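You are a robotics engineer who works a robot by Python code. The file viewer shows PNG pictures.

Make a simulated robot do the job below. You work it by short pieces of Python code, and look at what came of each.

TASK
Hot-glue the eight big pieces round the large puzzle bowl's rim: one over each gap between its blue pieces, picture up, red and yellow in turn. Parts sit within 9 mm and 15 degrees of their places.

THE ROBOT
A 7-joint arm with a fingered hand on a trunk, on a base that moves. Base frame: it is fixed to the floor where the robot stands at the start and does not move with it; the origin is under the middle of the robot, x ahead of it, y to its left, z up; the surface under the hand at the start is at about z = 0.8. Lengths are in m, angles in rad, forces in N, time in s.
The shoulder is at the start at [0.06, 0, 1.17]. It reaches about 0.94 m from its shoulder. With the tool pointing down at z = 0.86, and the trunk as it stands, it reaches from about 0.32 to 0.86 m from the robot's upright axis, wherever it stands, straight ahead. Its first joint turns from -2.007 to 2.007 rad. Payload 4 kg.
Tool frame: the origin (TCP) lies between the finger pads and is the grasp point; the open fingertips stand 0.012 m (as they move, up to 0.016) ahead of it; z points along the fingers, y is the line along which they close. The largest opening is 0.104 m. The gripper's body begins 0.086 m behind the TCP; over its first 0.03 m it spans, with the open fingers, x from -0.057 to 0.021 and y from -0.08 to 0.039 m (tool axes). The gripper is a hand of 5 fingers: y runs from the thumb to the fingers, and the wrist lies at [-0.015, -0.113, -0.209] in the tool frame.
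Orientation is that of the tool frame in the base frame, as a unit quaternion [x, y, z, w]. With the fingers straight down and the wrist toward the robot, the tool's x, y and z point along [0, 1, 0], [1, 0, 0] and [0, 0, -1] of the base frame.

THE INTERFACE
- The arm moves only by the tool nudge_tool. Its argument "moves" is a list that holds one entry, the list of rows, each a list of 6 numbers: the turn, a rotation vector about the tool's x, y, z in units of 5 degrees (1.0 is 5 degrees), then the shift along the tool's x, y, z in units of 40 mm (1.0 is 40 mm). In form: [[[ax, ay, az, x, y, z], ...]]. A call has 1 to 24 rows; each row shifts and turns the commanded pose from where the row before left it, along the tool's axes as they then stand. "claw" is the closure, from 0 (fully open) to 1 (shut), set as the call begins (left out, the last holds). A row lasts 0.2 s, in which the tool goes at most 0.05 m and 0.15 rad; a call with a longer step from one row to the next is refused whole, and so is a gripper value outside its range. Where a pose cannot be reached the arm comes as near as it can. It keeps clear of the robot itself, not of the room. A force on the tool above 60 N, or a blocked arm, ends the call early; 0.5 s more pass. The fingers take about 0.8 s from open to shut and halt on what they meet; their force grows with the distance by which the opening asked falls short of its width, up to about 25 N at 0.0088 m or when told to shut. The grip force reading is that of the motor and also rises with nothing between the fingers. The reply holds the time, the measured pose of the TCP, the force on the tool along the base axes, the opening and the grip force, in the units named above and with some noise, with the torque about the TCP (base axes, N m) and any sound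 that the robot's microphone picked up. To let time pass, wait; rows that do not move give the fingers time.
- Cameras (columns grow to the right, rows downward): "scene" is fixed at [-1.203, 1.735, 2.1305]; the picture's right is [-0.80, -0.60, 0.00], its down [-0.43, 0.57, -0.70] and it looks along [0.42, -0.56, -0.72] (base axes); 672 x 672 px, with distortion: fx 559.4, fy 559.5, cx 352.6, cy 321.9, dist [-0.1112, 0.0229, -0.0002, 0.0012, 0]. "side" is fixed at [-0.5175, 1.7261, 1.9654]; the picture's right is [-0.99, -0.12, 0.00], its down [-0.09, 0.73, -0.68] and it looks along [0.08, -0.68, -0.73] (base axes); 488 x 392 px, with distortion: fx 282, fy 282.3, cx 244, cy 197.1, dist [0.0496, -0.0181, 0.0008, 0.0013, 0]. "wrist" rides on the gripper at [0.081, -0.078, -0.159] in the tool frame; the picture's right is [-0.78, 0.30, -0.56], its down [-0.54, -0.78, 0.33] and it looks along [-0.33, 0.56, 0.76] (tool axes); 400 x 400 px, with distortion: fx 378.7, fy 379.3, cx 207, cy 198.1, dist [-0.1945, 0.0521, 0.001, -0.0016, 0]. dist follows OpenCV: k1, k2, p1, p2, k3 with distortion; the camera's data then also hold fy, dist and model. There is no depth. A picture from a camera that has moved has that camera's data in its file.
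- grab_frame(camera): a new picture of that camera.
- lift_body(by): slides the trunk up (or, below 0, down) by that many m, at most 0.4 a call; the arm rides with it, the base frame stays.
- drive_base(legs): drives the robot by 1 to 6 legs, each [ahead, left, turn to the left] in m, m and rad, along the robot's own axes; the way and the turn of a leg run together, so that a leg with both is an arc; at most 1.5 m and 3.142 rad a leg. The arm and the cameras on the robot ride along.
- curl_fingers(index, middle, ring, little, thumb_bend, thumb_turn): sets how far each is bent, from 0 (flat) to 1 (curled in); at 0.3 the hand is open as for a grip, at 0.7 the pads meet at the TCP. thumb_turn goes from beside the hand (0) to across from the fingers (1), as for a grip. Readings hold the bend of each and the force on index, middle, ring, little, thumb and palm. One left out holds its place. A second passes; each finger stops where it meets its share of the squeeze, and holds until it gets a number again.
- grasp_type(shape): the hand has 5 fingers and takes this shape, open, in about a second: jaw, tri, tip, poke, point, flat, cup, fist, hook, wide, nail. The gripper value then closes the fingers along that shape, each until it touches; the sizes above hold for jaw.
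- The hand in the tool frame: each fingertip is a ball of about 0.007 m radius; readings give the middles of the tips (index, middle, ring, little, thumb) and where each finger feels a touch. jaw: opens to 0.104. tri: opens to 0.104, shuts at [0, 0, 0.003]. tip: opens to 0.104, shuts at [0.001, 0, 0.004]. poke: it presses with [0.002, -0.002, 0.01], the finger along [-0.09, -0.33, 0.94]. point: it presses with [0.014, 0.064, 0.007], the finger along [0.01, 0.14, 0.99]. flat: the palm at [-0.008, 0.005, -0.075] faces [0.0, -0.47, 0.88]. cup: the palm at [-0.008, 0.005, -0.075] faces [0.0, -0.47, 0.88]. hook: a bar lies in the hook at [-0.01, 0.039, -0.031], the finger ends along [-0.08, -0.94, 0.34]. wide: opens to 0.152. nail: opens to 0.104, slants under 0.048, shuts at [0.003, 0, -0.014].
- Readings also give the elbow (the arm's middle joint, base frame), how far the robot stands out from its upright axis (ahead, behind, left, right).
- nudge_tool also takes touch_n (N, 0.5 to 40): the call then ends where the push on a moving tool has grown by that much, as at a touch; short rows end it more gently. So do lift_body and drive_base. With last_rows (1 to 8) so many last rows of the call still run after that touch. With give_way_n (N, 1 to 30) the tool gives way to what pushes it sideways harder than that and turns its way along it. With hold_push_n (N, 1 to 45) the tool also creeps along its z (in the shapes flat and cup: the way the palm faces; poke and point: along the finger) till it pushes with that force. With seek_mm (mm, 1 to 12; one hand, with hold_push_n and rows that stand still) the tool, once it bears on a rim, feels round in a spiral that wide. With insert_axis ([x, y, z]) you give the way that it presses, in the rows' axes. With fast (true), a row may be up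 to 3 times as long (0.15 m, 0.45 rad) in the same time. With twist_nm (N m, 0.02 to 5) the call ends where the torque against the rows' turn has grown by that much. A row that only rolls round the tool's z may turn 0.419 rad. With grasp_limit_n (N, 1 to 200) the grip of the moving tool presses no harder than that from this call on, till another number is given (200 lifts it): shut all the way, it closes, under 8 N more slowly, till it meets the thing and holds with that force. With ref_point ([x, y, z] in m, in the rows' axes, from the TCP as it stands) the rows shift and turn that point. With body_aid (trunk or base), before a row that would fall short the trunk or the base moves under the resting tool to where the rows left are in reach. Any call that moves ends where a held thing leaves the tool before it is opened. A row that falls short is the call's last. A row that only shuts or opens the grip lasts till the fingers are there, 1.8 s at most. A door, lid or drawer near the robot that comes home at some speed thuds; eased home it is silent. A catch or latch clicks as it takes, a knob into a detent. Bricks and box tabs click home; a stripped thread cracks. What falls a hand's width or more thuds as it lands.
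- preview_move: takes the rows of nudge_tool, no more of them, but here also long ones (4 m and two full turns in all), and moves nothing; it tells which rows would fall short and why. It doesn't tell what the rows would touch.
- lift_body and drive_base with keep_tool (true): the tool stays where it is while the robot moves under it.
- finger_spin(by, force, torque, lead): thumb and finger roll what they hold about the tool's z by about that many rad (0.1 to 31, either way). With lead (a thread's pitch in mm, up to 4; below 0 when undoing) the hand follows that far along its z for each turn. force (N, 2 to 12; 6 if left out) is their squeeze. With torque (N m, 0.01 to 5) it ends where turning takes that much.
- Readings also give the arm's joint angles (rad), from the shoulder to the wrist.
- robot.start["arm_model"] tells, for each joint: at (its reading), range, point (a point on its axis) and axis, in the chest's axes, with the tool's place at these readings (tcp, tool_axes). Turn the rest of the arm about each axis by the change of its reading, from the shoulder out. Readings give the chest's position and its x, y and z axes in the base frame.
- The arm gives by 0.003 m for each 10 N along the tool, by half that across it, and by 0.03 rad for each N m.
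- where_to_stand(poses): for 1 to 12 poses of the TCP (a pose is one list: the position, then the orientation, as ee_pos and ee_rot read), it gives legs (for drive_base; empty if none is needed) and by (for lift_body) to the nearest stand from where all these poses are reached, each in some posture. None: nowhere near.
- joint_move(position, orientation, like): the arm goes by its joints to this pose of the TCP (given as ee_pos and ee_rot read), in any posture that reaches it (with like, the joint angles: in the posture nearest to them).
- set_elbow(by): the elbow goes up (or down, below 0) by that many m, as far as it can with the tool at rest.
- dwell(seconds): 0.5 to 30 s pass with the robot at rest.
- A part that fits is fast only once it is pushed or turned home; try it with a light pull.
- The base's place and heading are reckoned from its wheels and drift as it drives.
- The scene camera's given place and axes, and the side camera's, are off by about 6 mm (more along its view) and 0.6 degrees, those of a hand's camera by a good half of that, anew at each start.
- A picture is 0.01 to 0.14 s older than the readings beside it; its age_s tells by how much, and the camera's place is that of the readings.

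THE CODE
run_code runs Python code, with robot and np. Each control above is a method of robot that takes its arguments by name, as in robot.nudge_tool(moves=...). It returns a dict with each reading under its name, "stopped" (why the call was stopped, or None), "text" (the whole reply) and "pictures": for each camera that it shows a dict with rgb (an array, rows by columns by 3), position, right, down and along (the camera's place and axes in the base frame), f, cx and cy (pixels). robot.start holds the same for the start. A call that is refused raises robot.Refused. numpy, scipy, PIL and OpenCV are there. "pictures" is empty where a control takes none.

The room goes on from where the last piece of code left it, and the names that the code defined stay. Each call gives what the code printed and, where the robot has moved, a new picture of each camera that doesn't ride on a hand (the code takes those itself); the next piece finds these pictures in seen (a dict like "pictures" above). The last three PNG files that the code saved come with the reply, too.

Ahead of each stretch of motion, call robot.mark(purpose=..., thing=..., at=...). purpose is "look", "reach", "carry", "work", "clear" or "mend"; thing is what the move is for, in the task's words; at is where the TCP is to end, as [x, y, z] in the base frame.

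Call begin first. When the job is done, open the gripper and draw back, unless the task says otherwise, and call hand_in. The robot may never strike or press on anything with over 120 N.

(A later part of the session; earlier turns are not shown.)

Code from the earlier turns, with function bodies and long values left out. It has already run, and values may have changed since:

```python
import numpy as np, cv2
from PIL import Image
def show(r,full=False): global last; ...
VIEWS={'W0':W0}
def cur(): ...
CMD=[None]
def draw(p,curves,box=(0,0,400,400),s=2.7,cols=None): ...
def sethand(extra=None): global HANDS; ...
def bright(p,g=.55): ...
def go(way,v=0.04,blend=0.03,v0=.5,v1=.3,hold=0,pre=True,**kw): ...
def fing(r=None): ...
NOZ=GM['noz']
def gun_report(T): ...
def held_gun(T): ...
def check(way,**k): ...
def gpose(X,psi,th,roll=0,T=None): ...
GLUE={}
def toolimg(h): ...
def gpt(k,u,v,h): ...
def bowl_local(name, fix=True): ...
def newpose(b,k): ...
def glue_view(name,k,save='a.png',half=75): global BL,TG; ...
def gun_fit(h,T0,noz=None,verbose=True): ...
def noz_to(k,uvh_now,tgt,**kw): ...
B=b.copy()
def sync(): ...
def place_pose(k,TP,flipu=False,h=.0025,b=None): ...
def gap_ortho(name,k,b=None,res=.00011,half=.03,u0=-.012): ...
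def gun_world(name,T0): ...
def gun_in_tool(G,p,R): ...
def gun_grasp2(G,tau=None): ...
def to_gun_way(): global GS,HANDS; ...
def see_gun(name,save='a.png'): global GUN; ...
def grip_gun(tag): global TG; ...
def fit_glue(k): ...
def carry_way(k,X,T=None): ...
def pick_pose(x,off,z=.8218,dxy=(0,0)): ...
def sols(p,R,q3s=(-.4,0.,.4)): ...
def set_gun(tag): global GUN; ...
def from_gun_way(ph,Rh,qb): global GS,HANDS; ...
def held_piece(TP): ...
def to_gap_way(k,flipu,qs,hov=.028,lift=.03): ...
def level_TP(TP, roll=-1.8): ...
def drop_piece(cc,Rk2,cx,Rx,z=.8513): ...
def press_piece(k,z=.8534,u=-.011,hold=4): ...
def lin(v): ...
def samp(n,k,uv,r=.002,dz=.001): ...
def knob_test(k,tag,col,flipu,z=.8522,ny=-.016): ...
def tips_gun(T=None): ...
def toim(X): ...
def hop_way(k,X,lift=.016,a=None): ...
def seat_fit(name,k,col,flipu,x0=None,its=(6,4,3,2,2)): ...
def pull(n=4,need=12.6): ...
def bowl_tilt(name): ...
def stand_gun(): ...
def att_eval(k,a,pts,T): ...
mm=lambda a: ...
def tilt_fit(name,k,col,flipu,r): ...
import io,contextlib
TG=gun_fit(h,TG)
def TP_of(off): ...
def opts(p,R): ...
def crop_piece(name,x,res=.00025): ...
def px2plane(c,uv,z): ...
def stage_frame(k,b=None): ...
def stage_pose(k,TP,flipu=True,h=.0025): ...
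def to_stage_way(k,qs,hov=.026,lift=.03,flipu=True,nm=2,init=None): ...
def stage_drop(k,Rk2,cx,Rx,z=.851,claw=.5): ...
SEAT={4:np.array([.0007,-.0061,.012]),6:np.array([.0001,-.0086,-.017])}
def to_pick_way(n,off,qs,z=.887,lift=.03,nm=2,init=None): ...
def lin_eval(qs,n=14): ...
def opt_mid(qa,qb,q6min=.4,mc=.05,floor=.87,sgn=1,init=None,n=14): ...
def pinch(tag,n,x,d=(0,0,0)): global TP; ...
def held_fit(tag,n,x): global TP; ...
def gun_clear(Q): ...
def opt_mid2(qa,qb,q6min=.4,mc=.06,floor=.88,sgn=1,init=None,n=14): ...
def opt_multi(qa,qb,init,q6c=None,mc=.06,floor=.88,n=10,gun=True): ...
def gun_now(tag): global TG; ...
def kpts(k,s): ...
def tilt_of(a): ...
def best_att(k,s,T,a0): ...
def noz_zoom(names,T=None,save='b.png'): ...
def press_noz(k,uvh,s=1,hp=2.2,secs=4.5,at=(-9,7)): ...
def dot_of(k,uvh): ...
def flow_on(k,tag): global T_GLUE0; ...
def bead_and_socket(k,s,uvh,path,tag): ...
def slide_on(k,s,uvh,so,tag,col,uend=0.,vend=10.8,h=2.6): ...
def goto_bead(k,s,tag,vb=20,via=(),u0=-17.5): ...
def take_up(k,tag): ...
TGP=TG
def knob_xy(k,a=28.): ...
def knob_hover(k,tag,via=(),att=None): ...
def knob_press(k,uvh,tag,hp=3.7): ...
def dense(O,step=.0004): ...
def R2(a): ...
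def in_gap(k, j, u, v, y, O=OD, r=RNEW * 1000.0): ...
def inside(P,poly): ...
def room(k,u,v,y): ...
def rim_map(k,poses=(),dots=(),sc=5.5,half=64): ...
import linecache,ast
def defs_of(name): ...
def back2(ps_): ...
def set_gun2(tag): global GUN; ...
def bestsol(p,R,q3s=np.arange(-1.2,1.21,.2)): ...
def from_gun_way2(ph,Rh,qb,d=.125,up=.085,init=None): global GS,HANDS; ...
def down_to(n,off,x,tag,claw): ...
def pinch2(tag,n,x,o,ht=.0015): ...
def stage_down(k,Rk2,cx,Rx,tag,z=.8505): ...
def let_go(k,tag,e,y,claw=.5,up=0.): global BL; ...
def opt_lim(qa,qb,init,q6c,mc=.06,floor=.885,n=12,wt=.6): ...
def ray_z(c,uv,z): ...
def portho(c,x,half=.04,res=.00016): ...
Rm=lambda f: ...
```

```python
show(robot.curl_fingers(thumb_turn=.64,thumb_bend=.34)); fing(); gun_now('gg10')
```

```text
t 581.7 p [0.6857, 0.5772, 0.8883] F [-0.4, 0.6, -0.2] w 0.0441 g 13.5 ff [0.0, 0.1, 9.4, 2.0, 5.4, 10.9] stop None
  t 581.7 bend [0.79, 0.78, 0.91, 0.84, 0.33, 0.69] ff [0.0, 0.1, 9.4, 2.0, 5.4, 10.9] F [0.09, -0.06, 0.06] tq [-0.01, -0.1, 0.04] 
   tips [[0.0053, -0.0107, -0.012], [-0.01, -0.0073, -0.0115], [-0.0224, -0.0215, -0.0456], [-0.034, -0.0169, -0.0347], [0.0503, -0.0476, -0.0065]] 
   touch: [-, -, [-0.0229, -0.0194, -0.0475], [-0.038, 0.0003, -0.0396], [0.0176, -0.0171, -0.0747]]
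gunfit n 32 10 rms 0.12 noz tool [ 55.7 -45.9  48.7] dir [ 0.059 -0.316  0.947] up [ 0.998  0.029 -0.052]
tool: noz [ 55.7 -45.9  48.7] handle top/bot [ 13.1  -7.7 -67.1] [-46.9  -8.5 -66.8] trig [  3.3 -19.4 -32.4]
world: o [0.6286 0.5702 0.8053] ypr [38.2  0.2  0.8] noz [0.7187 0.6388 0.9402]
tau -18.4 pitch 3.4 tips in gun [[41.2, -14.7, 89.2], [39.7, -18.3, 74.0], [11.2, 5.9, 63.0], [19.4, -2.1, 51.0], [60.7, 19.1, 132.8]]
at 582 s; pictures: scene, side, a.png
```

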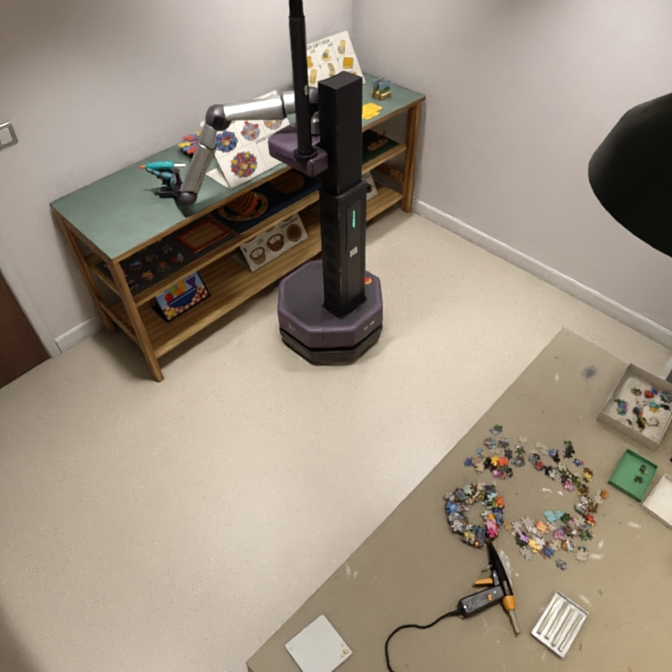

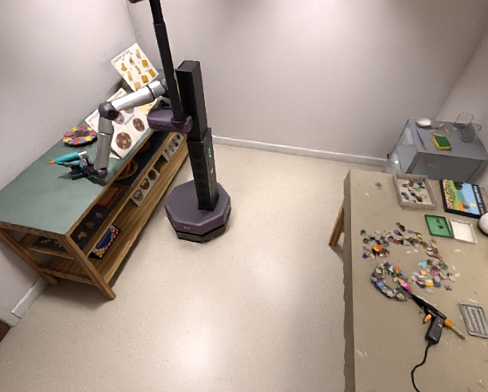

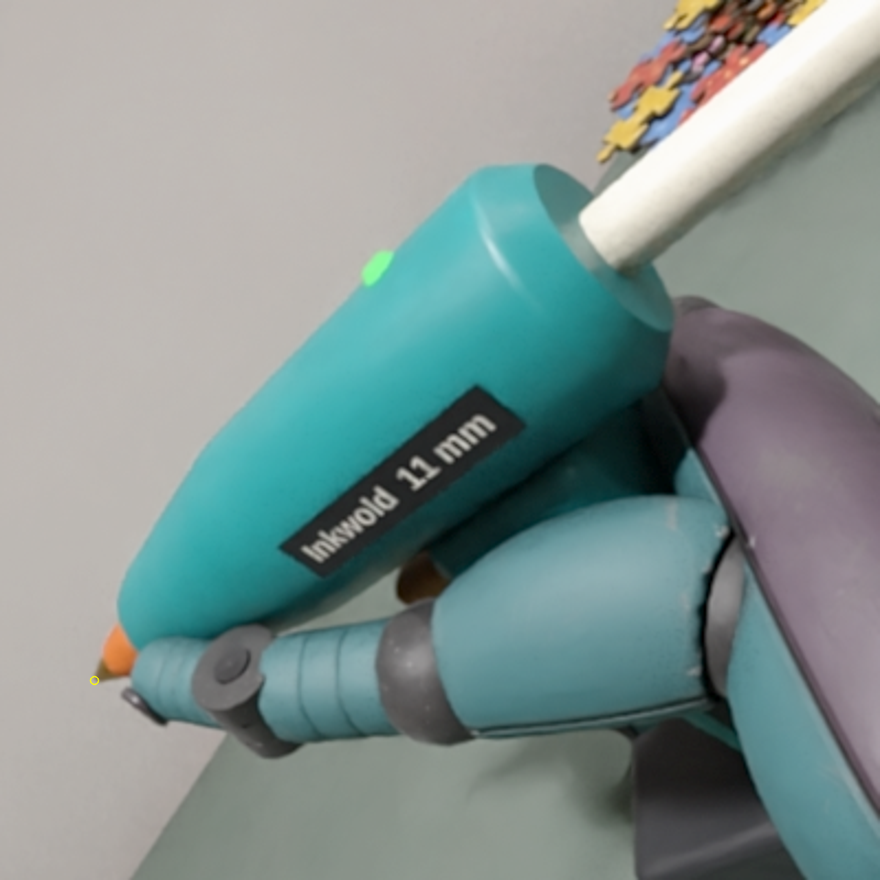

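```python
show(robot.curl_fingers(thumb_turn=.66,thumb_bend=.46)); fing(); gun_now('gg11')
for n in ('G25','G26','g4a','g4b','g4c','g4d','g4e','g6h','g6j','g0c'):
    with contextlib.redirect_stdout(io.StringIO()): T=gun_fit(VIEWS[n],TGP if n[0]=='g' else TG)
    rd=VIEWS[n]['rd']; tips=(np.array(rd['fingertips'])-T[0])@T[1]*1e3
    print(n,'tau %.1f'%np.degrees(np.arctan2(T[1][1,0],T[1][2,0])),((T[0]+T[1]@NOZ)*1e3).round(1),tips.round(0).astype(int).tolist(),rd['finger forces'])
```

```text
t 582.7 p [0.6859, 0.5769, 0.8881] F [1.4, 0.2, 1.1] w 0.047 g 14.6 ff [0.0, 0.0, 10.4, 1.5, 4.2, 13.0] stop None
  t 582.7 bend [0.79, 0.78, 0.91, 0.84, 0.51, 0.62] ff [0.0, 0.0, 10.4, 1.5, 4.2, 13.0] F [0.19, 0.31, 0.23] tq [-0.05, -0.1, 0.07] 
   tips [[0.0053, -0.0107, -0.012], [-0.01, -0.0073, -0.0115], [-0.0234, -0.0208, -0.0442], [-0.034, -0.0169, -0.0347], [0.0578, -0.0432, -0.0106]] 
   touch: [-, -, [-0.0245, -0.0193, -0.049], [-0.0387, -0.0011, -0.0392], [0.0565, -0.0377, -0.0101]]
gunfit n 32 10 rms 0.14 noz tool [ 56.5 -41.9  50.3] dir [ 0.062 -0.29   0.955] up [ 0.998  0.039 -0.053]
tool: noz [ 56.5 -41.9  50.3] handle top/bot [ 13.5  -7.2 -66.5] [-46.6  -8.7 -66.2] trig [  3.7 -18.1 -31.5]
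world: o [0.6293 0.5704 0.8055] ypr [36.7  0.1  1.4] noz [0.7219 0.6353 0.9407]
tau -16.9 pitch 3.6 tips in gun [[41.1, -12.7, 88.8], [39.6, -16.5, 73.7], [11.5, 5.7, 61.5], [18.8, -1.1, 50.6], [55.1, 19.1, 139.8]]
G25 tau -20.4 [ 54.9 -50.9  46. ] [[41, -17, 90], [39, -21, 75], [10, 4, 63], [15, -1, 53], [64, 19, 134]] [0.0, 0.0, 12.5, 3.5, 6.8, 14.3]
G26 tau -14.8 [ 55.1 -37.5  51.4] [[42, -12, 91], [40, -16, 75], [10, 4, 64], [15, 1, 53], [59, 17, 124]] [0.0, 0.0, 14.1, 1.8, 2.7, 11.5]
g4a tau -14.6 [ 51.6 -36.3  53.4] [[41, -12, 93], [40, -17, 78], [10, 4, 64], [12, 0, 53], [49, 20, 143]] [0.0, 0.0, 14.7, 1.4, 2.5, 10.5]
g4b tau -12.9 [ 53.9 -31.8  52.2] [[33, -3, 88], [30, -2, 75], [10, -2, 62], [11, -6, 51], [54, 18, 125]] [1.0, 6.9, 11.3, 0.0, 4.5, 14.7]
g4c tau -10.6 [ 51.5 -25.9  54.3] [[30, -2, 90], [31, -3, 75], [11, -2, 62], [11, -6, 51], [45, 22, 139]] [3.9, 6.2, 10.3, 0.0, 2.7, 14.6]
g4d tau -10.8 [ 51.7 -26.3  54.1] [[28, -2, 89], [28, -3, 76], [11, -2, 62], [11, -6, 51], [44, 21, 140]] [5.3, 6.4, 10.0, 0.1, 2.8, 15.5]
g4e tau -10.8 [ 51.7 -26.4  53.8] [[27, -2, 90], [27, -3, 75], [11, -2, 62], [12, -6, 51], [44, 21, 140]] [6.2, 6.7, 9.7, 0.0, 2.9, 16.2]
g6h tau -8.4 [ 53.  -21.4  54.2] [[37, -5, 90], [37, -7, 75], [11, -4, 62], [11, -7, 51], [44, 21, 141]] [0.0, 0.0, 11.0, 0.1, 4.3, 7.7]
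g6j tau -9.9 [ 53.5 -24.5  52.2] [[26, -2, 89], [28, -3, 75], [12, -5, 61], [12, -8, 51], [45, 21, 140]] [7.0, 6.2, 8.6, 0.0, 4.6, 17.6]
g0c tau -9.7 [ 53.8 -24.   51.6] [[27, -3, 88], [27, -2, 74], [12, -6, 61], [13, -9, 52], [46, 21, 140]] [7.0, 7.3, 8.3, 0.0, 4.8, 17.8]
at 583 s; pictures: scene, side, a.png
```

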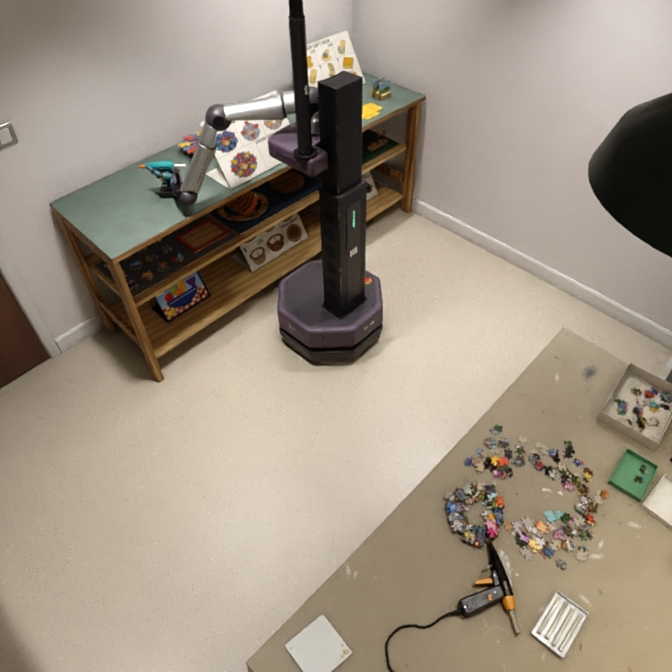

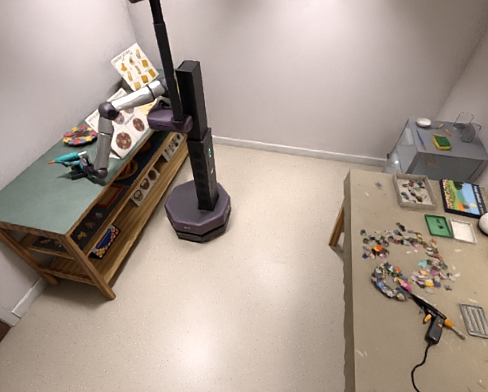

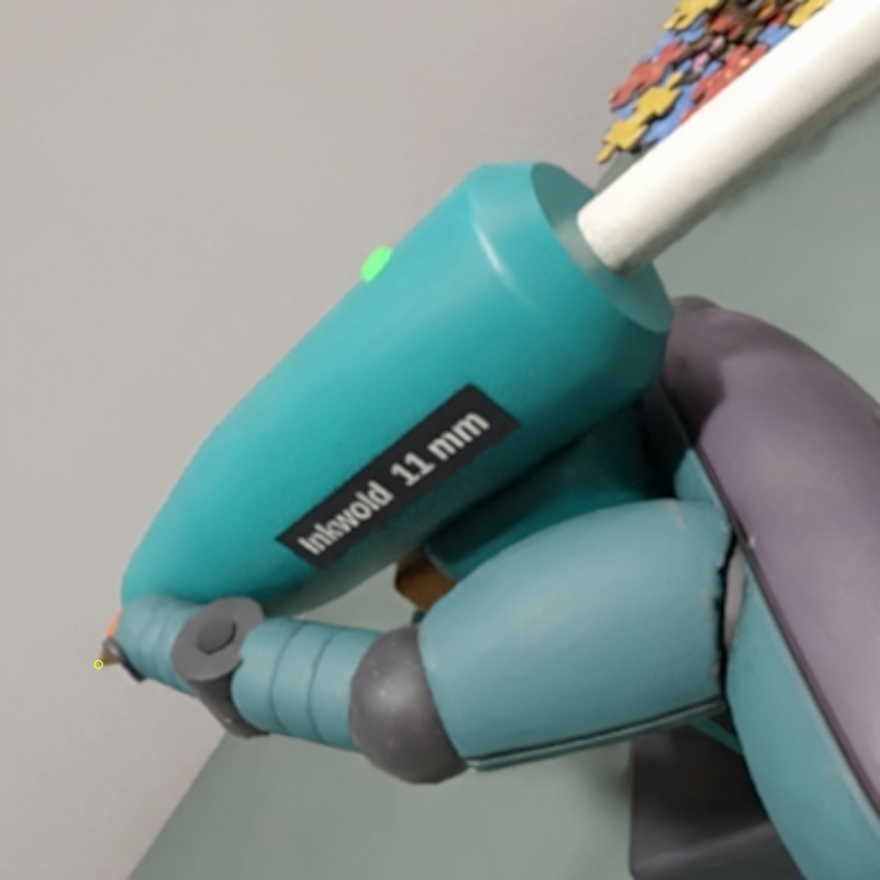

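```python
sync(); sethand(held_gun(TGP)); SIDE={1:1,3:-1,5:-1,7:1}
B[:]=bowl_local('y1e'); B[2]=.8379; print(B)
for k in (3,5,7,1): GLUE[k]=best_att(k,SIDE[k],TGP,GLUE[k]+[0,.3,.3])
TMID=gun_fit(VIEWS['g4b'],TGP)
X=gpt(3,-.018,-.021,.012); pe,Re=gpose(X,*GLUE[3],TGP)
nn=pe+Re@(TG[0]+TG[1]@NOZ); print('nozzle before the pull (u,v,h)',(newpose(B,3)[1].T@(nn-gpt(3,0,0,0))*1e3).round(1))
sethand(held_gun(TG)); way=carry_way(3,X); way[1]=gpose([.745,.645,.995],36,12,0); way[-1]=(pe,Re); way[-2]=(pe+[.004,.012,.03],Re)
s,ps,o=check(way,blend=.04,v=.045,v0=.3,v1=.2); print(np.c_[[p for p,R in ps],o[:,1:5],o[:,5:]].round(2))
```

```text
bowl local d(mm) [-1.  -0.5  0.3] dphi 0.01 n 325 med 0.31
[ 0.8009  0.2127  0.8379  0.0778  0.     -0.1649  1.0092  0.0002]
3 -1 [-5.3 97.5  1.4] tilt 7.6 err 0.0000 card 0.039 wall 0.132 q4 0.91 q6 -1.30
5 -1 [ 1.3 93.1  2. ] tilt 3.7 err 0.0001 card 0.040 wall 0.119 q4 1.11 q6 -1.05
7 1 [15.2 90.  -0. ] tilt 0.0 err 0.0001 card 0.066 wall 0.029 q4 0.55 q6 -0.98
1 1 [14.3 90.  -0. ] tilt 0.0 err 0.0001 card 0.049 wall 0.068 q4 0.62 q6 -1.12
gunfit n 32 10 rms 0.25 noz tool [ 53.9 -31.8  52.2] dir [ 0.047 -0.222  0.974] up [ 0.99   0.139 -0.016]
nozzle before the pull (u,v,h) [ -9.5 -36.3  10.8]
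18 rows; ikerr 0.0002 clear card/wall/table/bowl [0.0615 0.1303 0.0225 0.0075] q [-0.25  1.31  0.37  0.9   2.06 -1.49 -1.03] maxdq [0.07 0.1  0.03 0.14 0.12 0.11 0.21] q2max 1.58
[[ 0.69  0.58  0.91  0.14  0.27  0.02  0.23 -0.93  1.58  0.13  1.03  1.15 -1.41  0.96]
 [ 0.69  0.58  0.94  0.14  0.26  0.05  0.24 -0.92  1.48  0.15  1.1   1.17 -1.38  0.84]
 [ 0.7   0.57  0.96  0.15  0.25  0.08  0.24 -0.88  1.37  0.17  1.17  1.21 -1.32  0.69]
 [ 0.71  0.55  0.97  0.13  0.23  0.1   0.22 -0.83  1.28  0.18  1.25  1.25 -1.26  0.55]
 [ 0.72  0.53  0.98  0.11  0.22  0.11  0.21 -0.78  1.21  0.19  1.3   1.3  -1.2   0.39]
 [ 0.73  0.51  0.99  0.09  0.21  0.13  0.19 -0.72  1.14  0.21  1.32  1.36 -1.15  0.21]
 [ 0.74  0.48  1.01  0.08  0.19  0.15  0.18 -0.66  1.09  0.23  1.32  1.44 -1.11  0.  ]
 [ 0.75  0.46  1.01  0.07  0.18  0.16  0.17 -0.62  1.07  0.25  1.28  1.54 -1.12 -0.21]
 [ 0.76  0.44  1.01  0.06  0.17  0.17  0.17 -0.58  1.08  0.28  1.2   1.66 -1.17 -0.38]
 [ 0.76  0.42  1.01  0.06  0.16  0.18  0.17 -0.55  1.11  0.3   1.11  1.76 -1.25 -0.55]
 [ 0.76  0.4   1.01  0.06  0.15  0.17  0.17 -0.53  1.15  0.32  0.99  1.84 -1.35 -0.71]
 [ 0.77  0.38  1.01  0.07  0.15  0.16  0.16 -0.51  1.21  0.32  0.85  1.9  -1.45 -0.86]
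 [ 0.76  0.35  1.    0.07  0.14  0.15  0.12 -0.47  1.25  0.34  0.77  1.95 -1.53 -0.96]
 [ 0.75  0.32  0.98  0.07  0.14  0.12  0.09 -0.4   1.25  0.36  0.82  2.   -1.54 -0.99]
 [ 0.73  0.29  0.96  0.06  0.14  0.1   0.06 -0.33  1.26  0.37  0.86  2.04 -1.54 -1.02]
 [ 0.72  0.26  0.94  0.06  0.13  0.08  0.04 -0.28  1.28  0.38  0.88  2.06 -1.53 -1.04]
 [ 0.72  0.25  0.92  0.07  0.13  0.06  0.02 -0.26  1.3   0.38  0.9   2.07 -1.51 -1.04]
 [ 0.71  0.24  0.91  0.06  0.13  0.05  0.01 -0.25  1.31  0.37  0.9   2.06 -1.49 -1.03]]
at 583 s; pictures: none, as the robot has not moved
```

```python
X=gpt(3,-.018,-.021,.014); pe,Re=gpose(X,*GLUE[3],TGP); way[-1]=(pe,Re); way[-2]=(pe+[.004,.012,.03],Re)
robot.mark(purpose='carry',thing='glue gun to the gap',at=pe.round(3).tolist())
go(way,blend=.04,v=.043,v0=.25,v1=.15); sync(); fing()
uvh=glue_view('g3a',3); gun_report(TG); tips_gun()
r=seat_fit('g3a',3,'y',True,SEAT[3])
```

```text
t 587.0 p [0.7127, 0.2434, 0.9149] F [0.3, 0.2, -3.9] w 0.0425 g 7.8 ff [0.5, 0.0, 8.6, 1.7, 0.6, 4.0] stop None
  err [-0.0009  0.0002  0.0007] [ 0.0023  0.0009 -0.0043] q [-0.246, 1.304, 0.382, 0.915, 2.059, -1.496, -1.021]
   ['touch: [[0.0115, 0.0199, -0.0712], -, [-0.0247, -0.0201, -0.0481], [-0.0374, -0.0025, -0.0396], [0.0518, -0.0332, -0.008]]']
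  t 587.0 bend [0.79, 0.78, 0.92, 0.85, 0.55, 0.7] ff [0.5, 0.0, 8.6, 1.7, 0.6, 4.0] F [0.3, 0.2, -3.9] tq [-0.04, -0.15, 0.01] 
   tips [[0.0058, -0.0091, -0.0115], [-0.01, -0.0073, -0.0115], [-0.0228, -0.0208, -0.0474], [-0.0347, -0.018, -0.0369], [0.0523, -0.0396, -0.0098]] 
   touch: [[0.0115, 0.0199, -0.0712], -, [-0.0247, -0.0201, -0.0481], [-0.0374, -0.0025, -0.0396], [0.0518, -0.0332, -0.008]]
gunfit n 32 12 rms 0.40 noz tool [ 52.9 -43.2  50.3] dir [ 0.054 -0.383  0.922] up [0.984 0.178 0.016]
bowl local d(mm) [-0.1  0.1  0.8] dphi -0.04 n 206 med 0.33
nozzle in gap frame (u,v,h) mm [ -5.6 -34.7  12.8]
tool: noz [ 52.9 -43.2  50.3] handle top/bot [ 11.3  -1.9 -64.9] [-47.9 -11.5 -68.6] trig [  1.5 -17.8 -31.9]
world: o [0.6334 0.2664 0.9809] ypr [116.8  73.2 122.7] noz [0.752  0.2843 0.8518]
tau -22.5 pitch 3.1 tips in gun [[40.2, -15.1, 94.2], [38.6, -19.4, 78.9], [10.0, 4.5, 63.4], [18.0, -4.1, 52.3], [55.9, 19.9, 134.5]]
piece y [0.7259 0.2534 0.841 ] ypr [-31.1  -0.    0. ] n [28] med 0.26
seat (u,v) mm [0.6 5.3] yaw 0.9
at 587 s; pictures: scene, side, a.png, b.png
```

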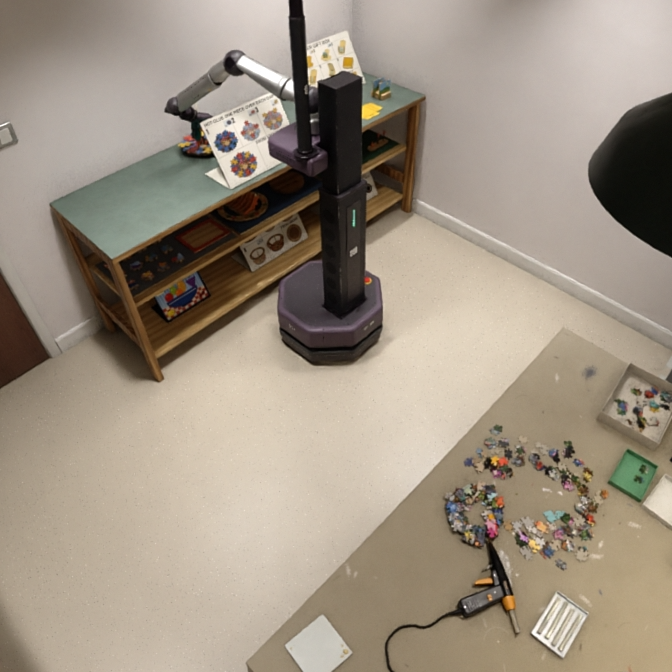

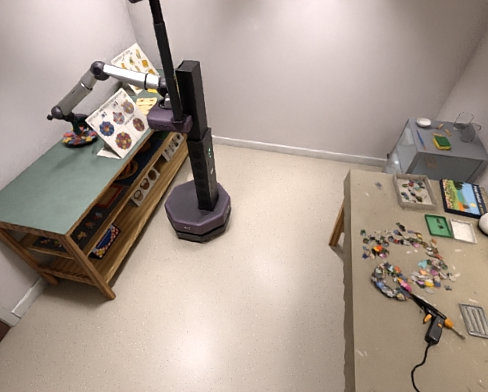

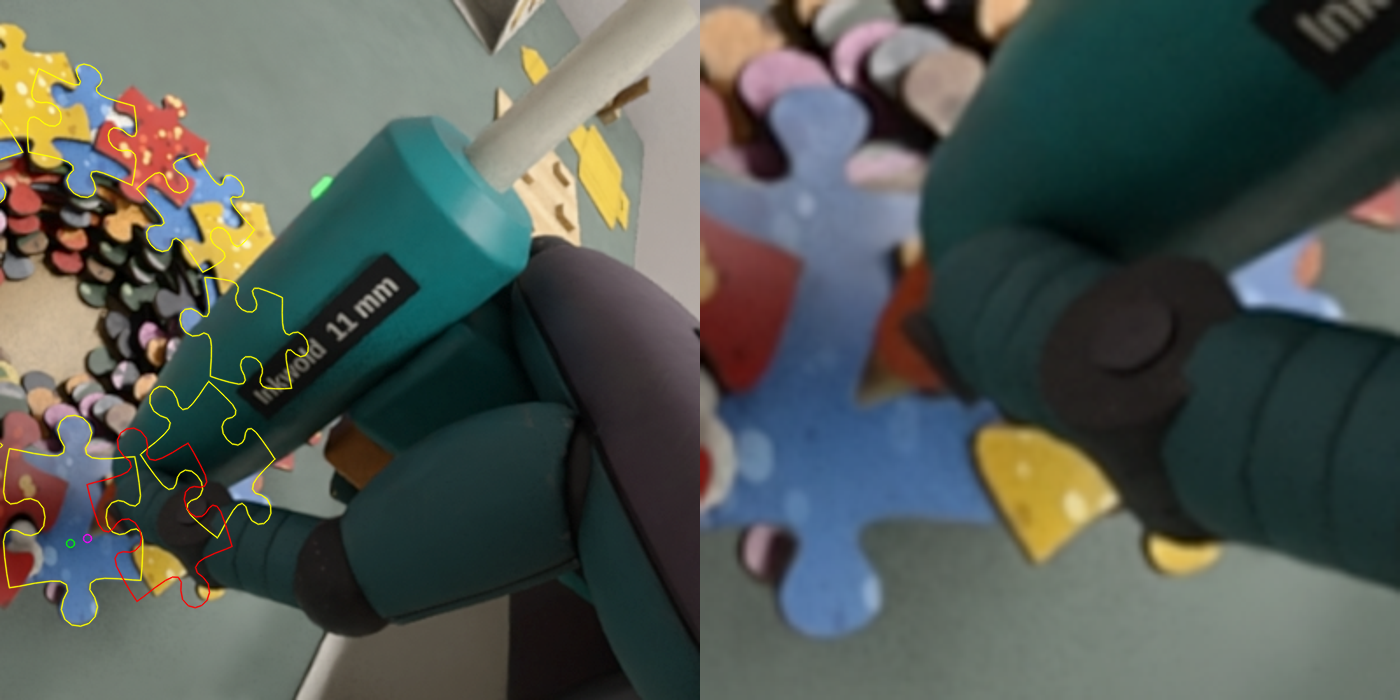

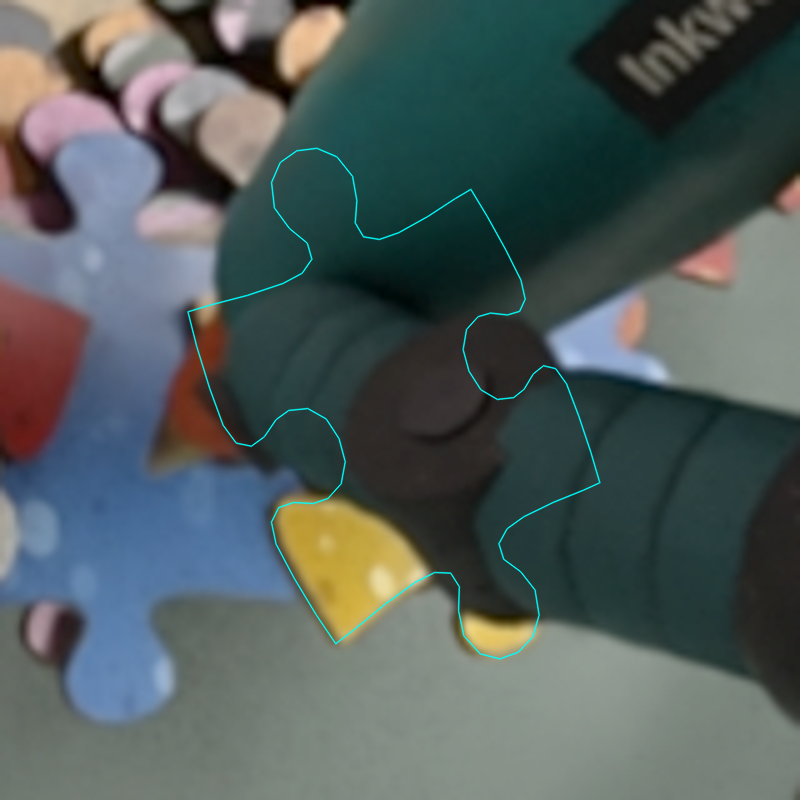

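```python
robot.mark(purpose='mend',thing='grip on the glue gun',at=cur()[0].round(3).tolist())
show(robot.curl_fingers(ring=1,little=1,thumb_turn=.66,thumb_bend=.5)); fing()
uvh=glue_view('g3b',3); gun_report(TG); tips_gun()
```

```text
t 588.0 p [0.7127, 0.2433, 0.9148] F [0.4, -0.3, -3.4] w 0.0466 g 11.2 ff [0.5, 0.0, 10.7, 3.6, 0.0, 6.8] stop None
  t 588.0 bend [0.79, 0.78, 0.92, 0.87, 0.47, 0.64] ff [0.5, 0.0, 10.7, 3.6, 0.0, 6.8] F [-0.13, 0.09, -3.77] tq [-0.06, -0.17, -0.02] 
   tips [[0.0047, -0.0103, -0.0108], [-0.01, -0.0073, -0.0115], [-0.0228, -0.0208, -0.0474], [-0.0326, -0.0186, -0.0408], [0.0576, -0.0403, -0.0125]] 
   touch: [[0.0123, 0.0197, -0.0719], -, [-0.024, -0.0185, -0.0492], [-0.0384, -0.0021, -0.0419], -]
gunfit n 32 12 rms 0.42 noz tool [ 53.6 -45.1  49. ] dir [ 0.06  -0.395  0.917] up [0.984 0.177 0.012]
bowl local d(mm) [-0.   0.1  0.7] dphi -0.04 n 202 med 0.33
nozzle in gap frame (u,v,h) mm [ -5.1 -36.9  13.7]
tool: noz [ 53.6 -45.1  49. ] handle top/bot [ 11.4  -2.3 -65.4] [-47.8 -11.7 -68.8] trig [  1.8 -18.6 -32.5]
world: o [0.6335 0.2667 0.9809] ypr [114.9  72.6 120.7] noz [0.7527 0.2863 0.8526]
tau -23.3 pitch 3.4 tips in gun [[41.3, -15.7, 92.6], [38.6, -20.6, 78.7], [10.2, 3.8, 63.3], [14.8, -2.5, 54.1], [54.7, 20.9, 139.4]]
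at 588 s; pictures: scene, side, a.png
```

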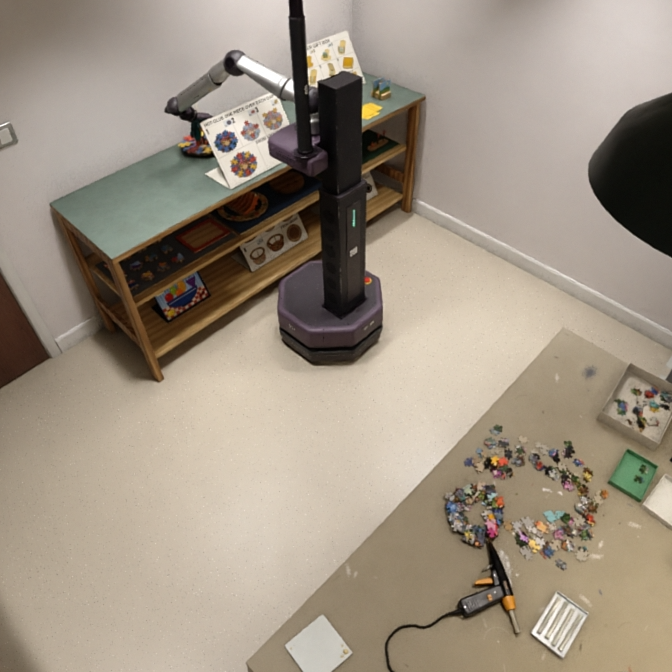

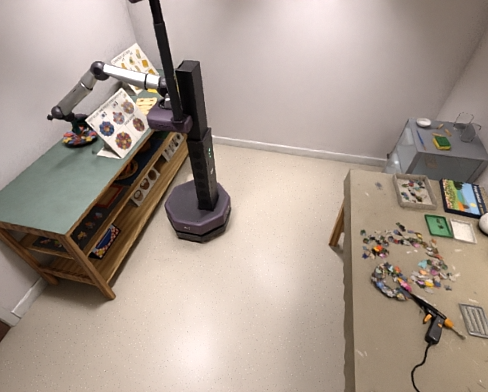

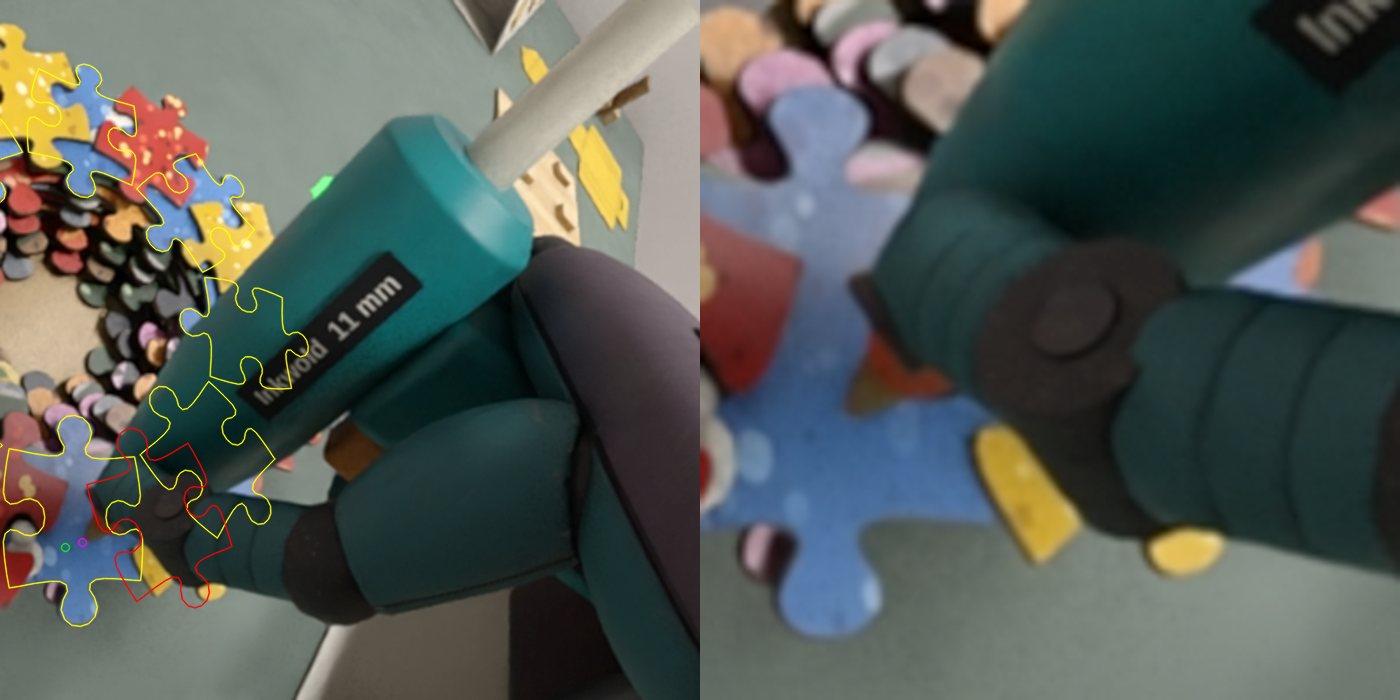

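```python
show(robot.curl_fingers(thumb_turn=.66,thumb_bend=.55)); fing()
uvh=glue_view('g3c',3); gun_report(TG); tips_gun()
for n in ('G25','G26','g4a','g4b','g4c','g6h'): print(n,VIEWS[n]['rd']['bend'],VIEWS[n]['rd']['fingertips'][4])
```

```text
t 588.9 p [0.7127, 0.2433, 0.9148] F [0.4, 0.1, -3.2] w 0.0264 g 16.1 ff [4.3, 0.0, 13.0, 1.8, 4.3, 8.7] stop None
  t 588.9 bend [0.79, 0.78, 0.91, 0.87, 0.56, 0.72] ff [4.3, 0.0, 13.0, 1.8, 4.3, 8.7] F [-0.2, 0.18, -3.4] tq [-0.06, -0.14, -0.01] 
   tips [[0.0052, -0.0111, -0.0124], [-0.01, -0.0073, -0.0115], [-0.0227, -0.0198, -0.0447], [-0.0333, -0.0189, -0.0413], [0.0429, -0.0247, -0.0052]] 
   touch: [[0.0121, 0.0204, -0.072], -, [-0.0228, -0.0194, -0.048], [-0.0387, -0.0023, -0.0435], [0.0449, -0.0194, -0.0042]]
gunfit n 32 12 rms 0.51 noz tool [ 49.2 -21.9  58.4] dir [ 0.026 -0.255  0.966] up [0.966 0.256 0.042]
bowl local d(mm) [-0.   0.   0.7] dphi -0.06 n 209 med 0.35
nozzle in gap frame (u,v,h) mm [-15.5 -14.4   8.1]
tool: noz [ 49.2 -21.9  58.4] handle top/bot [ 11.9   0.8 -63.2] [-46.1 -13.7 -68.6] trig [  1.2 -11.4 -28.9]
world: o [0.6351 0.27   0.9805] ypr [140.6  78.8 150.6] noz [0.7497 0.2617 0.8469]
tau -14.8 pitch 1.5 tips in gun [[40.5, -3.5, 92.6], [40.0, -11.2, 78.9], [10.8, 5.6, 62.1], [13.5, 1.2, 52.2], [51.9, 17.1, 125.9]]
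G25 [0.79, 0.78, 0.92, 0.87, 0.33, 0.66] [0.0511, -0.0519, -0.0058]
G26 [0.79, 0.78, 0.91, 0.87, 0.55, 0.82] [0.0411, -0.0405, -0.0045]
g4a [0.79, 0.78, 0.91, 0.88, 0.4, 0.62] [0.059, -0.0383, -0.0134]
g4b [0.85, 0.85, 0.91, 0.87, 0.46, 0.74] [0.0438, -0.0376, -0.0091]
g4c [0.85, 0.86, 0.91, 0.87, 0.44, 0.64] [0.0566, -0.0341, -0.0166]
g6h [0.82, 0.82, 0.9, 0.87, 0.45, 0.61] [0.0596, -0.0306, -0.0173]
at 589 s; pictures: scene, side, a.png
```

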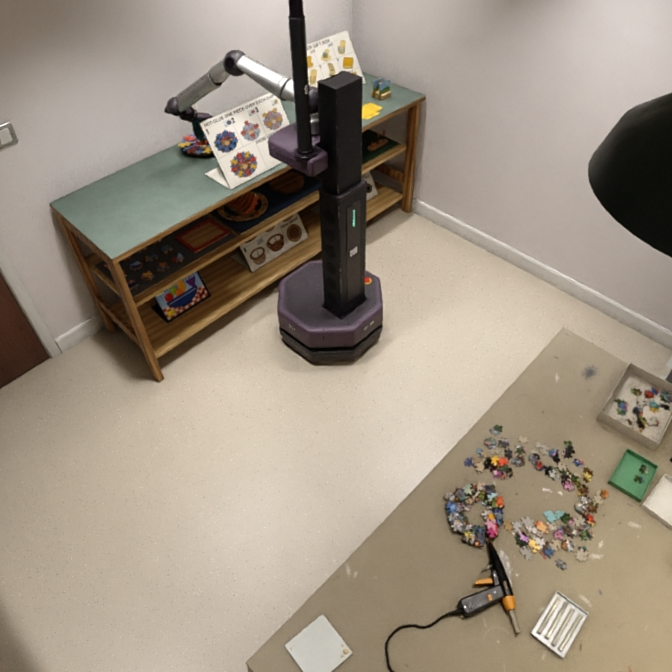

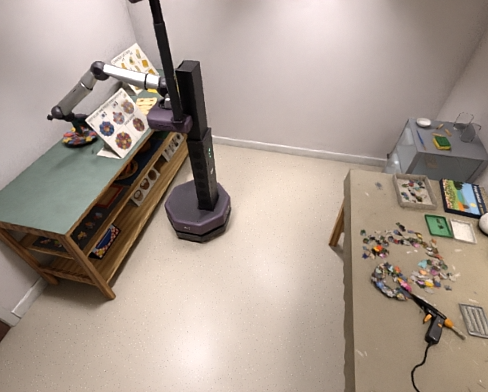

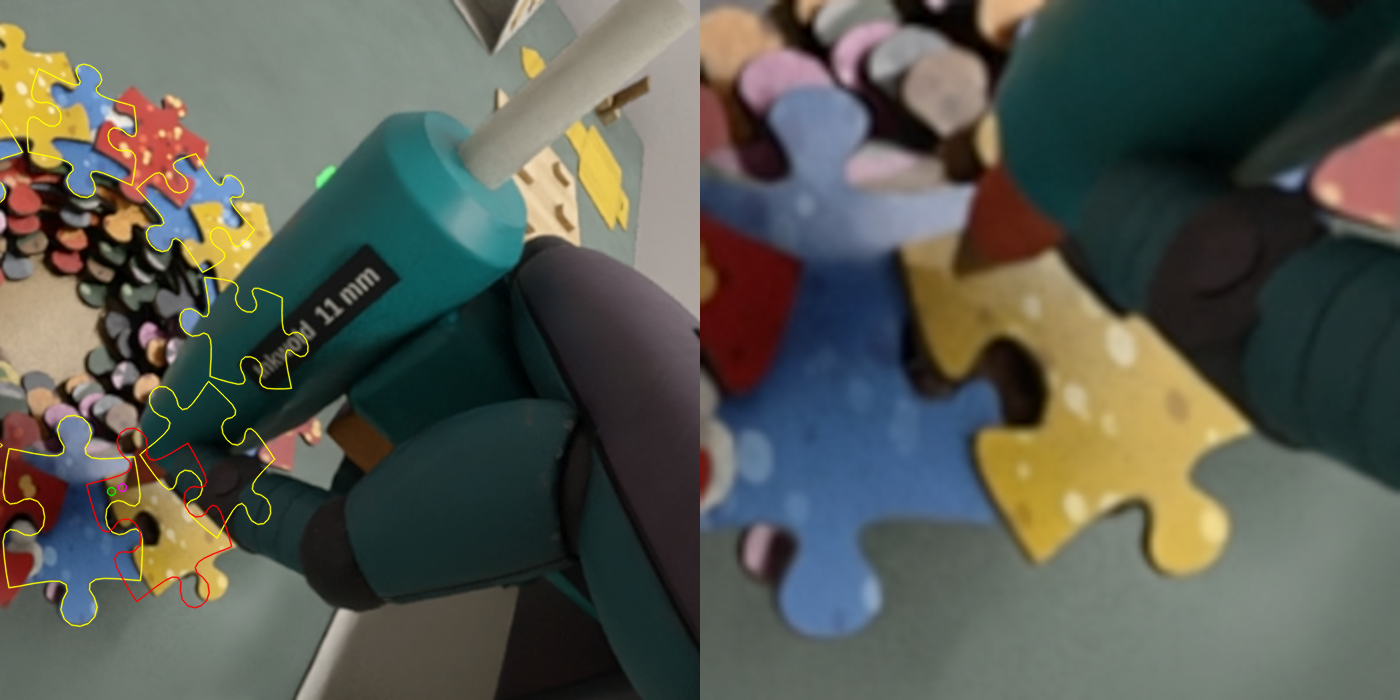

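```python
show(robot.curl_fingers(thumb_turn=.66,thumb_bend=.515)); fing()
uvh=glue_view('g3d',3); gun_report(TG); tips_gun()
PULL={n:np.array(VIEWS[n]['rd']['fingertips'])[:2] for n in ('g6h','g6j','g0c')}
for n,t in PULL.items(): print(n,t.round(4).tolist(),'-> in gun now',((t-TG[0])@TG[1]*1e3).round(1).tolist())
```

```text
t 589.9 p [0.7127, 0.2433, 0.9148] F [-0.8, 0.6, -3.8] w 0.0393 g 11.4 ff [1.1, 0.1, 11.0, 2.4, 0.6, 6.9] stop None
  t 589.9 bend [0.79, 0.78, 0.92, 0.87, 0.39, 0.68] ff [1.1, 0.1, 11.0, 2.4, 0.6, 6.9] F [-0.12, 0.2, -3.61] tq [-0.05, -0.14, 0.0] 
   tips [[0.0052, -0.0111, -0.0124], [-0.01, -0.0073, -0.0115], [-0.0231, -0.0205, -0.0461], [-0.0333, -0.0189, -0.0413], [0.054, -0.0333, -0.0094]] 
   touch: [[0.0122, 0.0206, -0.0718], -, [-0.0236, -0.0189, -0.0472], [-0.0377, -0.0032, -0.0427], [0.0502, -0.0268, -0.0066]]
gunfit n 32 11 rms 0.39 noz tool [ 49.9 -35.   54.3] dir [ 0.03  -0.334  0.942] up [0.975 0.219 0.046]
bowl local d(mm) [-0.   0.1  0.7] dphi -0.06 n 211 med 0.35
nozzle in gap frame (u,v,h) mm [ -8.2 -25.7  10.4]
tool: noz [ 49.9 -35.   54.3] handle top/bot [ 11.7  -1.2 -64.4] [-46.8 -13.3 -70. ] trig [  1.1 -15.9 -31.1]
world: o [0.6345 0.2695 0.9826] ypr [126.5  75.3 134.9] noz [0.7495 0.2753 0.8493]
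tau -19.5 pitch 1.7 tips in gun [[40.6, -9.7, 93.9], [39.7, -16.8, 79.9], [11.2, 3.9, 62.7], [14.8, -1.5, 53.3], [52.3, 20.5, 136.7]]
g6h [[0.005, -0.0137, -0.0191], [-0.0104, -0.0142, -0.0191]] -> in gun now [[35.2, -5.1, 92.8], [34.9, -8.1, 77.7]]
g6j [[0.0036, -0.0166, -0.0321], [-0.0097, -0.0182, -0.0305]] -> in gun now [[23.8, 1.6, 90.2], [25.5, -0.5, 77.0]]
g0c [[0.0036, -0.0155, -0.032], [-0.01, -0.0194, -0.0318]] -> in gun now [[23.6, 0.5, 90.5], [24.7, 1.0, 76.4]]
at 590 s; pictures: scene, side, a.png
```

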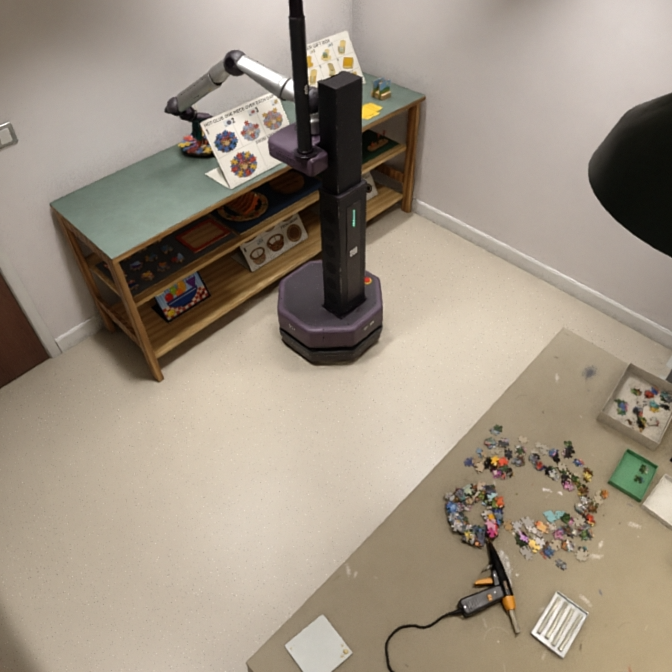

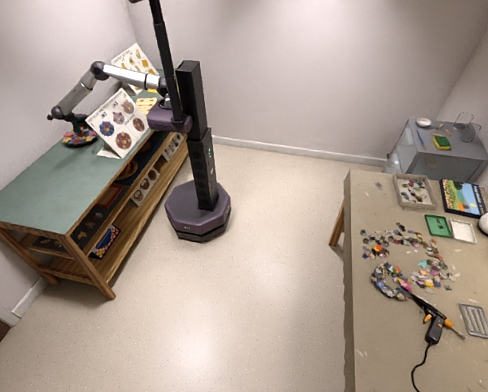

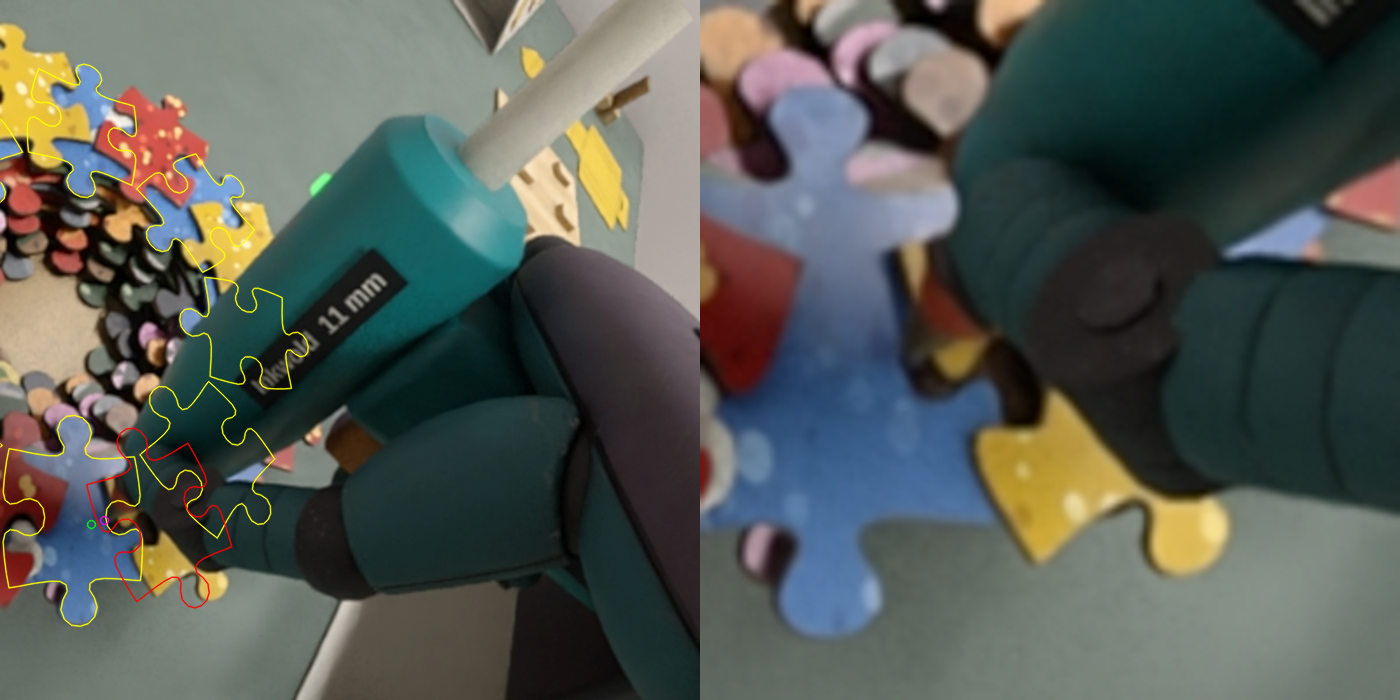

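```python
SEAT[3]=np.array([.0005,.0055,0.])
robot.mark(purpose='work',thing='lay hot glue beside the yellow piece',at=(CMD[0][0]+newpose(B,3)[1]@(mm([-19.5,-20,9.5])-uvh)).round(3).tolist())
noz_to(3,uvh,mm([[-19.8,-19.8,9.5]]),v=.008,v0=.6,v1=.4,pre=False)
show(robot.curl_fingers(index=1,middle=1,ring=.93,little=.88)); fing()
uvh=glue_view('g3e',3); gun_report(TG); tips_gun(); print('dot at',(dot_of(3,uvh)*1e3).round(1)); noz_zoom(['g3d','g3e'])
```

```text
t 590.8 p [0.7189, 0.2327, 0.9122] F [-0.1, 0.7, -4.1] w 0.0385 g 11.3 ff [1.4, 0.0, 11.2, 2.5, 0.8, 6.8] stop None
  err [-0.0008  0.0006 -0.0016] [0.0004 0.0017 0.0013] q [-0.232, 1.312, 0.379, 0.895, 2.051, -1.489, -1.042]
   ['touch: [[0.0125, 0.0201, -0.0722], -, [-0.024, -0.0194, -0.0481], [-0.0384, -0.0018, -0.0436], [0.0511, -0.0266, -0.0072]]']
t 592.0 p [0.7191, 0.2325, 0.9124] F [0.7, -0.1, -4.0] w 0.0415 g 21.9 ff [2.2, 7.9, 16.2, 0.0, 1.2, 15.7] stop None
  t 592.0 bend [0.82, 0.86, 0.91, 0.87, 0.43, 0.65] ff [2.2, 7.9, 16.2, 0.0, 1.2, 15.7] F [-0.04, -0.12, -3.76] tq [-0.06, -0.14, -0.01] 
   tips [[0.0039, -0.0152, -0.0169], [-0.0088, -0.0213, -0.0268], [-0.0252, -0.0163, -0.0459], [-0.0353, -0.014, -0.0435], [0.0571, -0.0342, -0.0093]] 
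   touch: [[0.0125, 0.0198, -0.072], [-0.0086, -0.0144, -0.0297], [-0.0257, -0.0162, -0.0481], -, [0.0541, -0.0283, -0.0076]]
gunfit n 32 10 rms 0.41 noz tool [ 51.3 -37.8  52.2] dir [ 0.042 -0.356  0.934] up [0.974 0.221 0.04 ]
bowl local d(mm) [0.4 0.5 0.1] dphi -0.01 n 196 med 0.33
nozzle in gap frame (u,v,h) mm [-18.6 -22.8  10.5]
tool: noz [ 51.3 -37.8  52.2] handle top/bot [ 11.5  -1.3 -65.3] [-47.1 -13.6 -70.5] trig [  1.4 -16.8 -32.2]
world: o [0.6408 0.2593 0.9805] ypr [121.6  74.5 130.1] noz [0.7572 0.2676 0.8484]
tau -20.9 pitch 2.4 tips in gun [[38.3, -6.3, 91.4], [30.7, -0.1, 77.3], [10.4, -1.4, 61.7], [11.3, -6.6, 52.4], [54.4, 20.0, 139.4]]
dot at [-16.  -24.1   0. ]
at 592 s; pictures: scene, side, a.png, b.png
```

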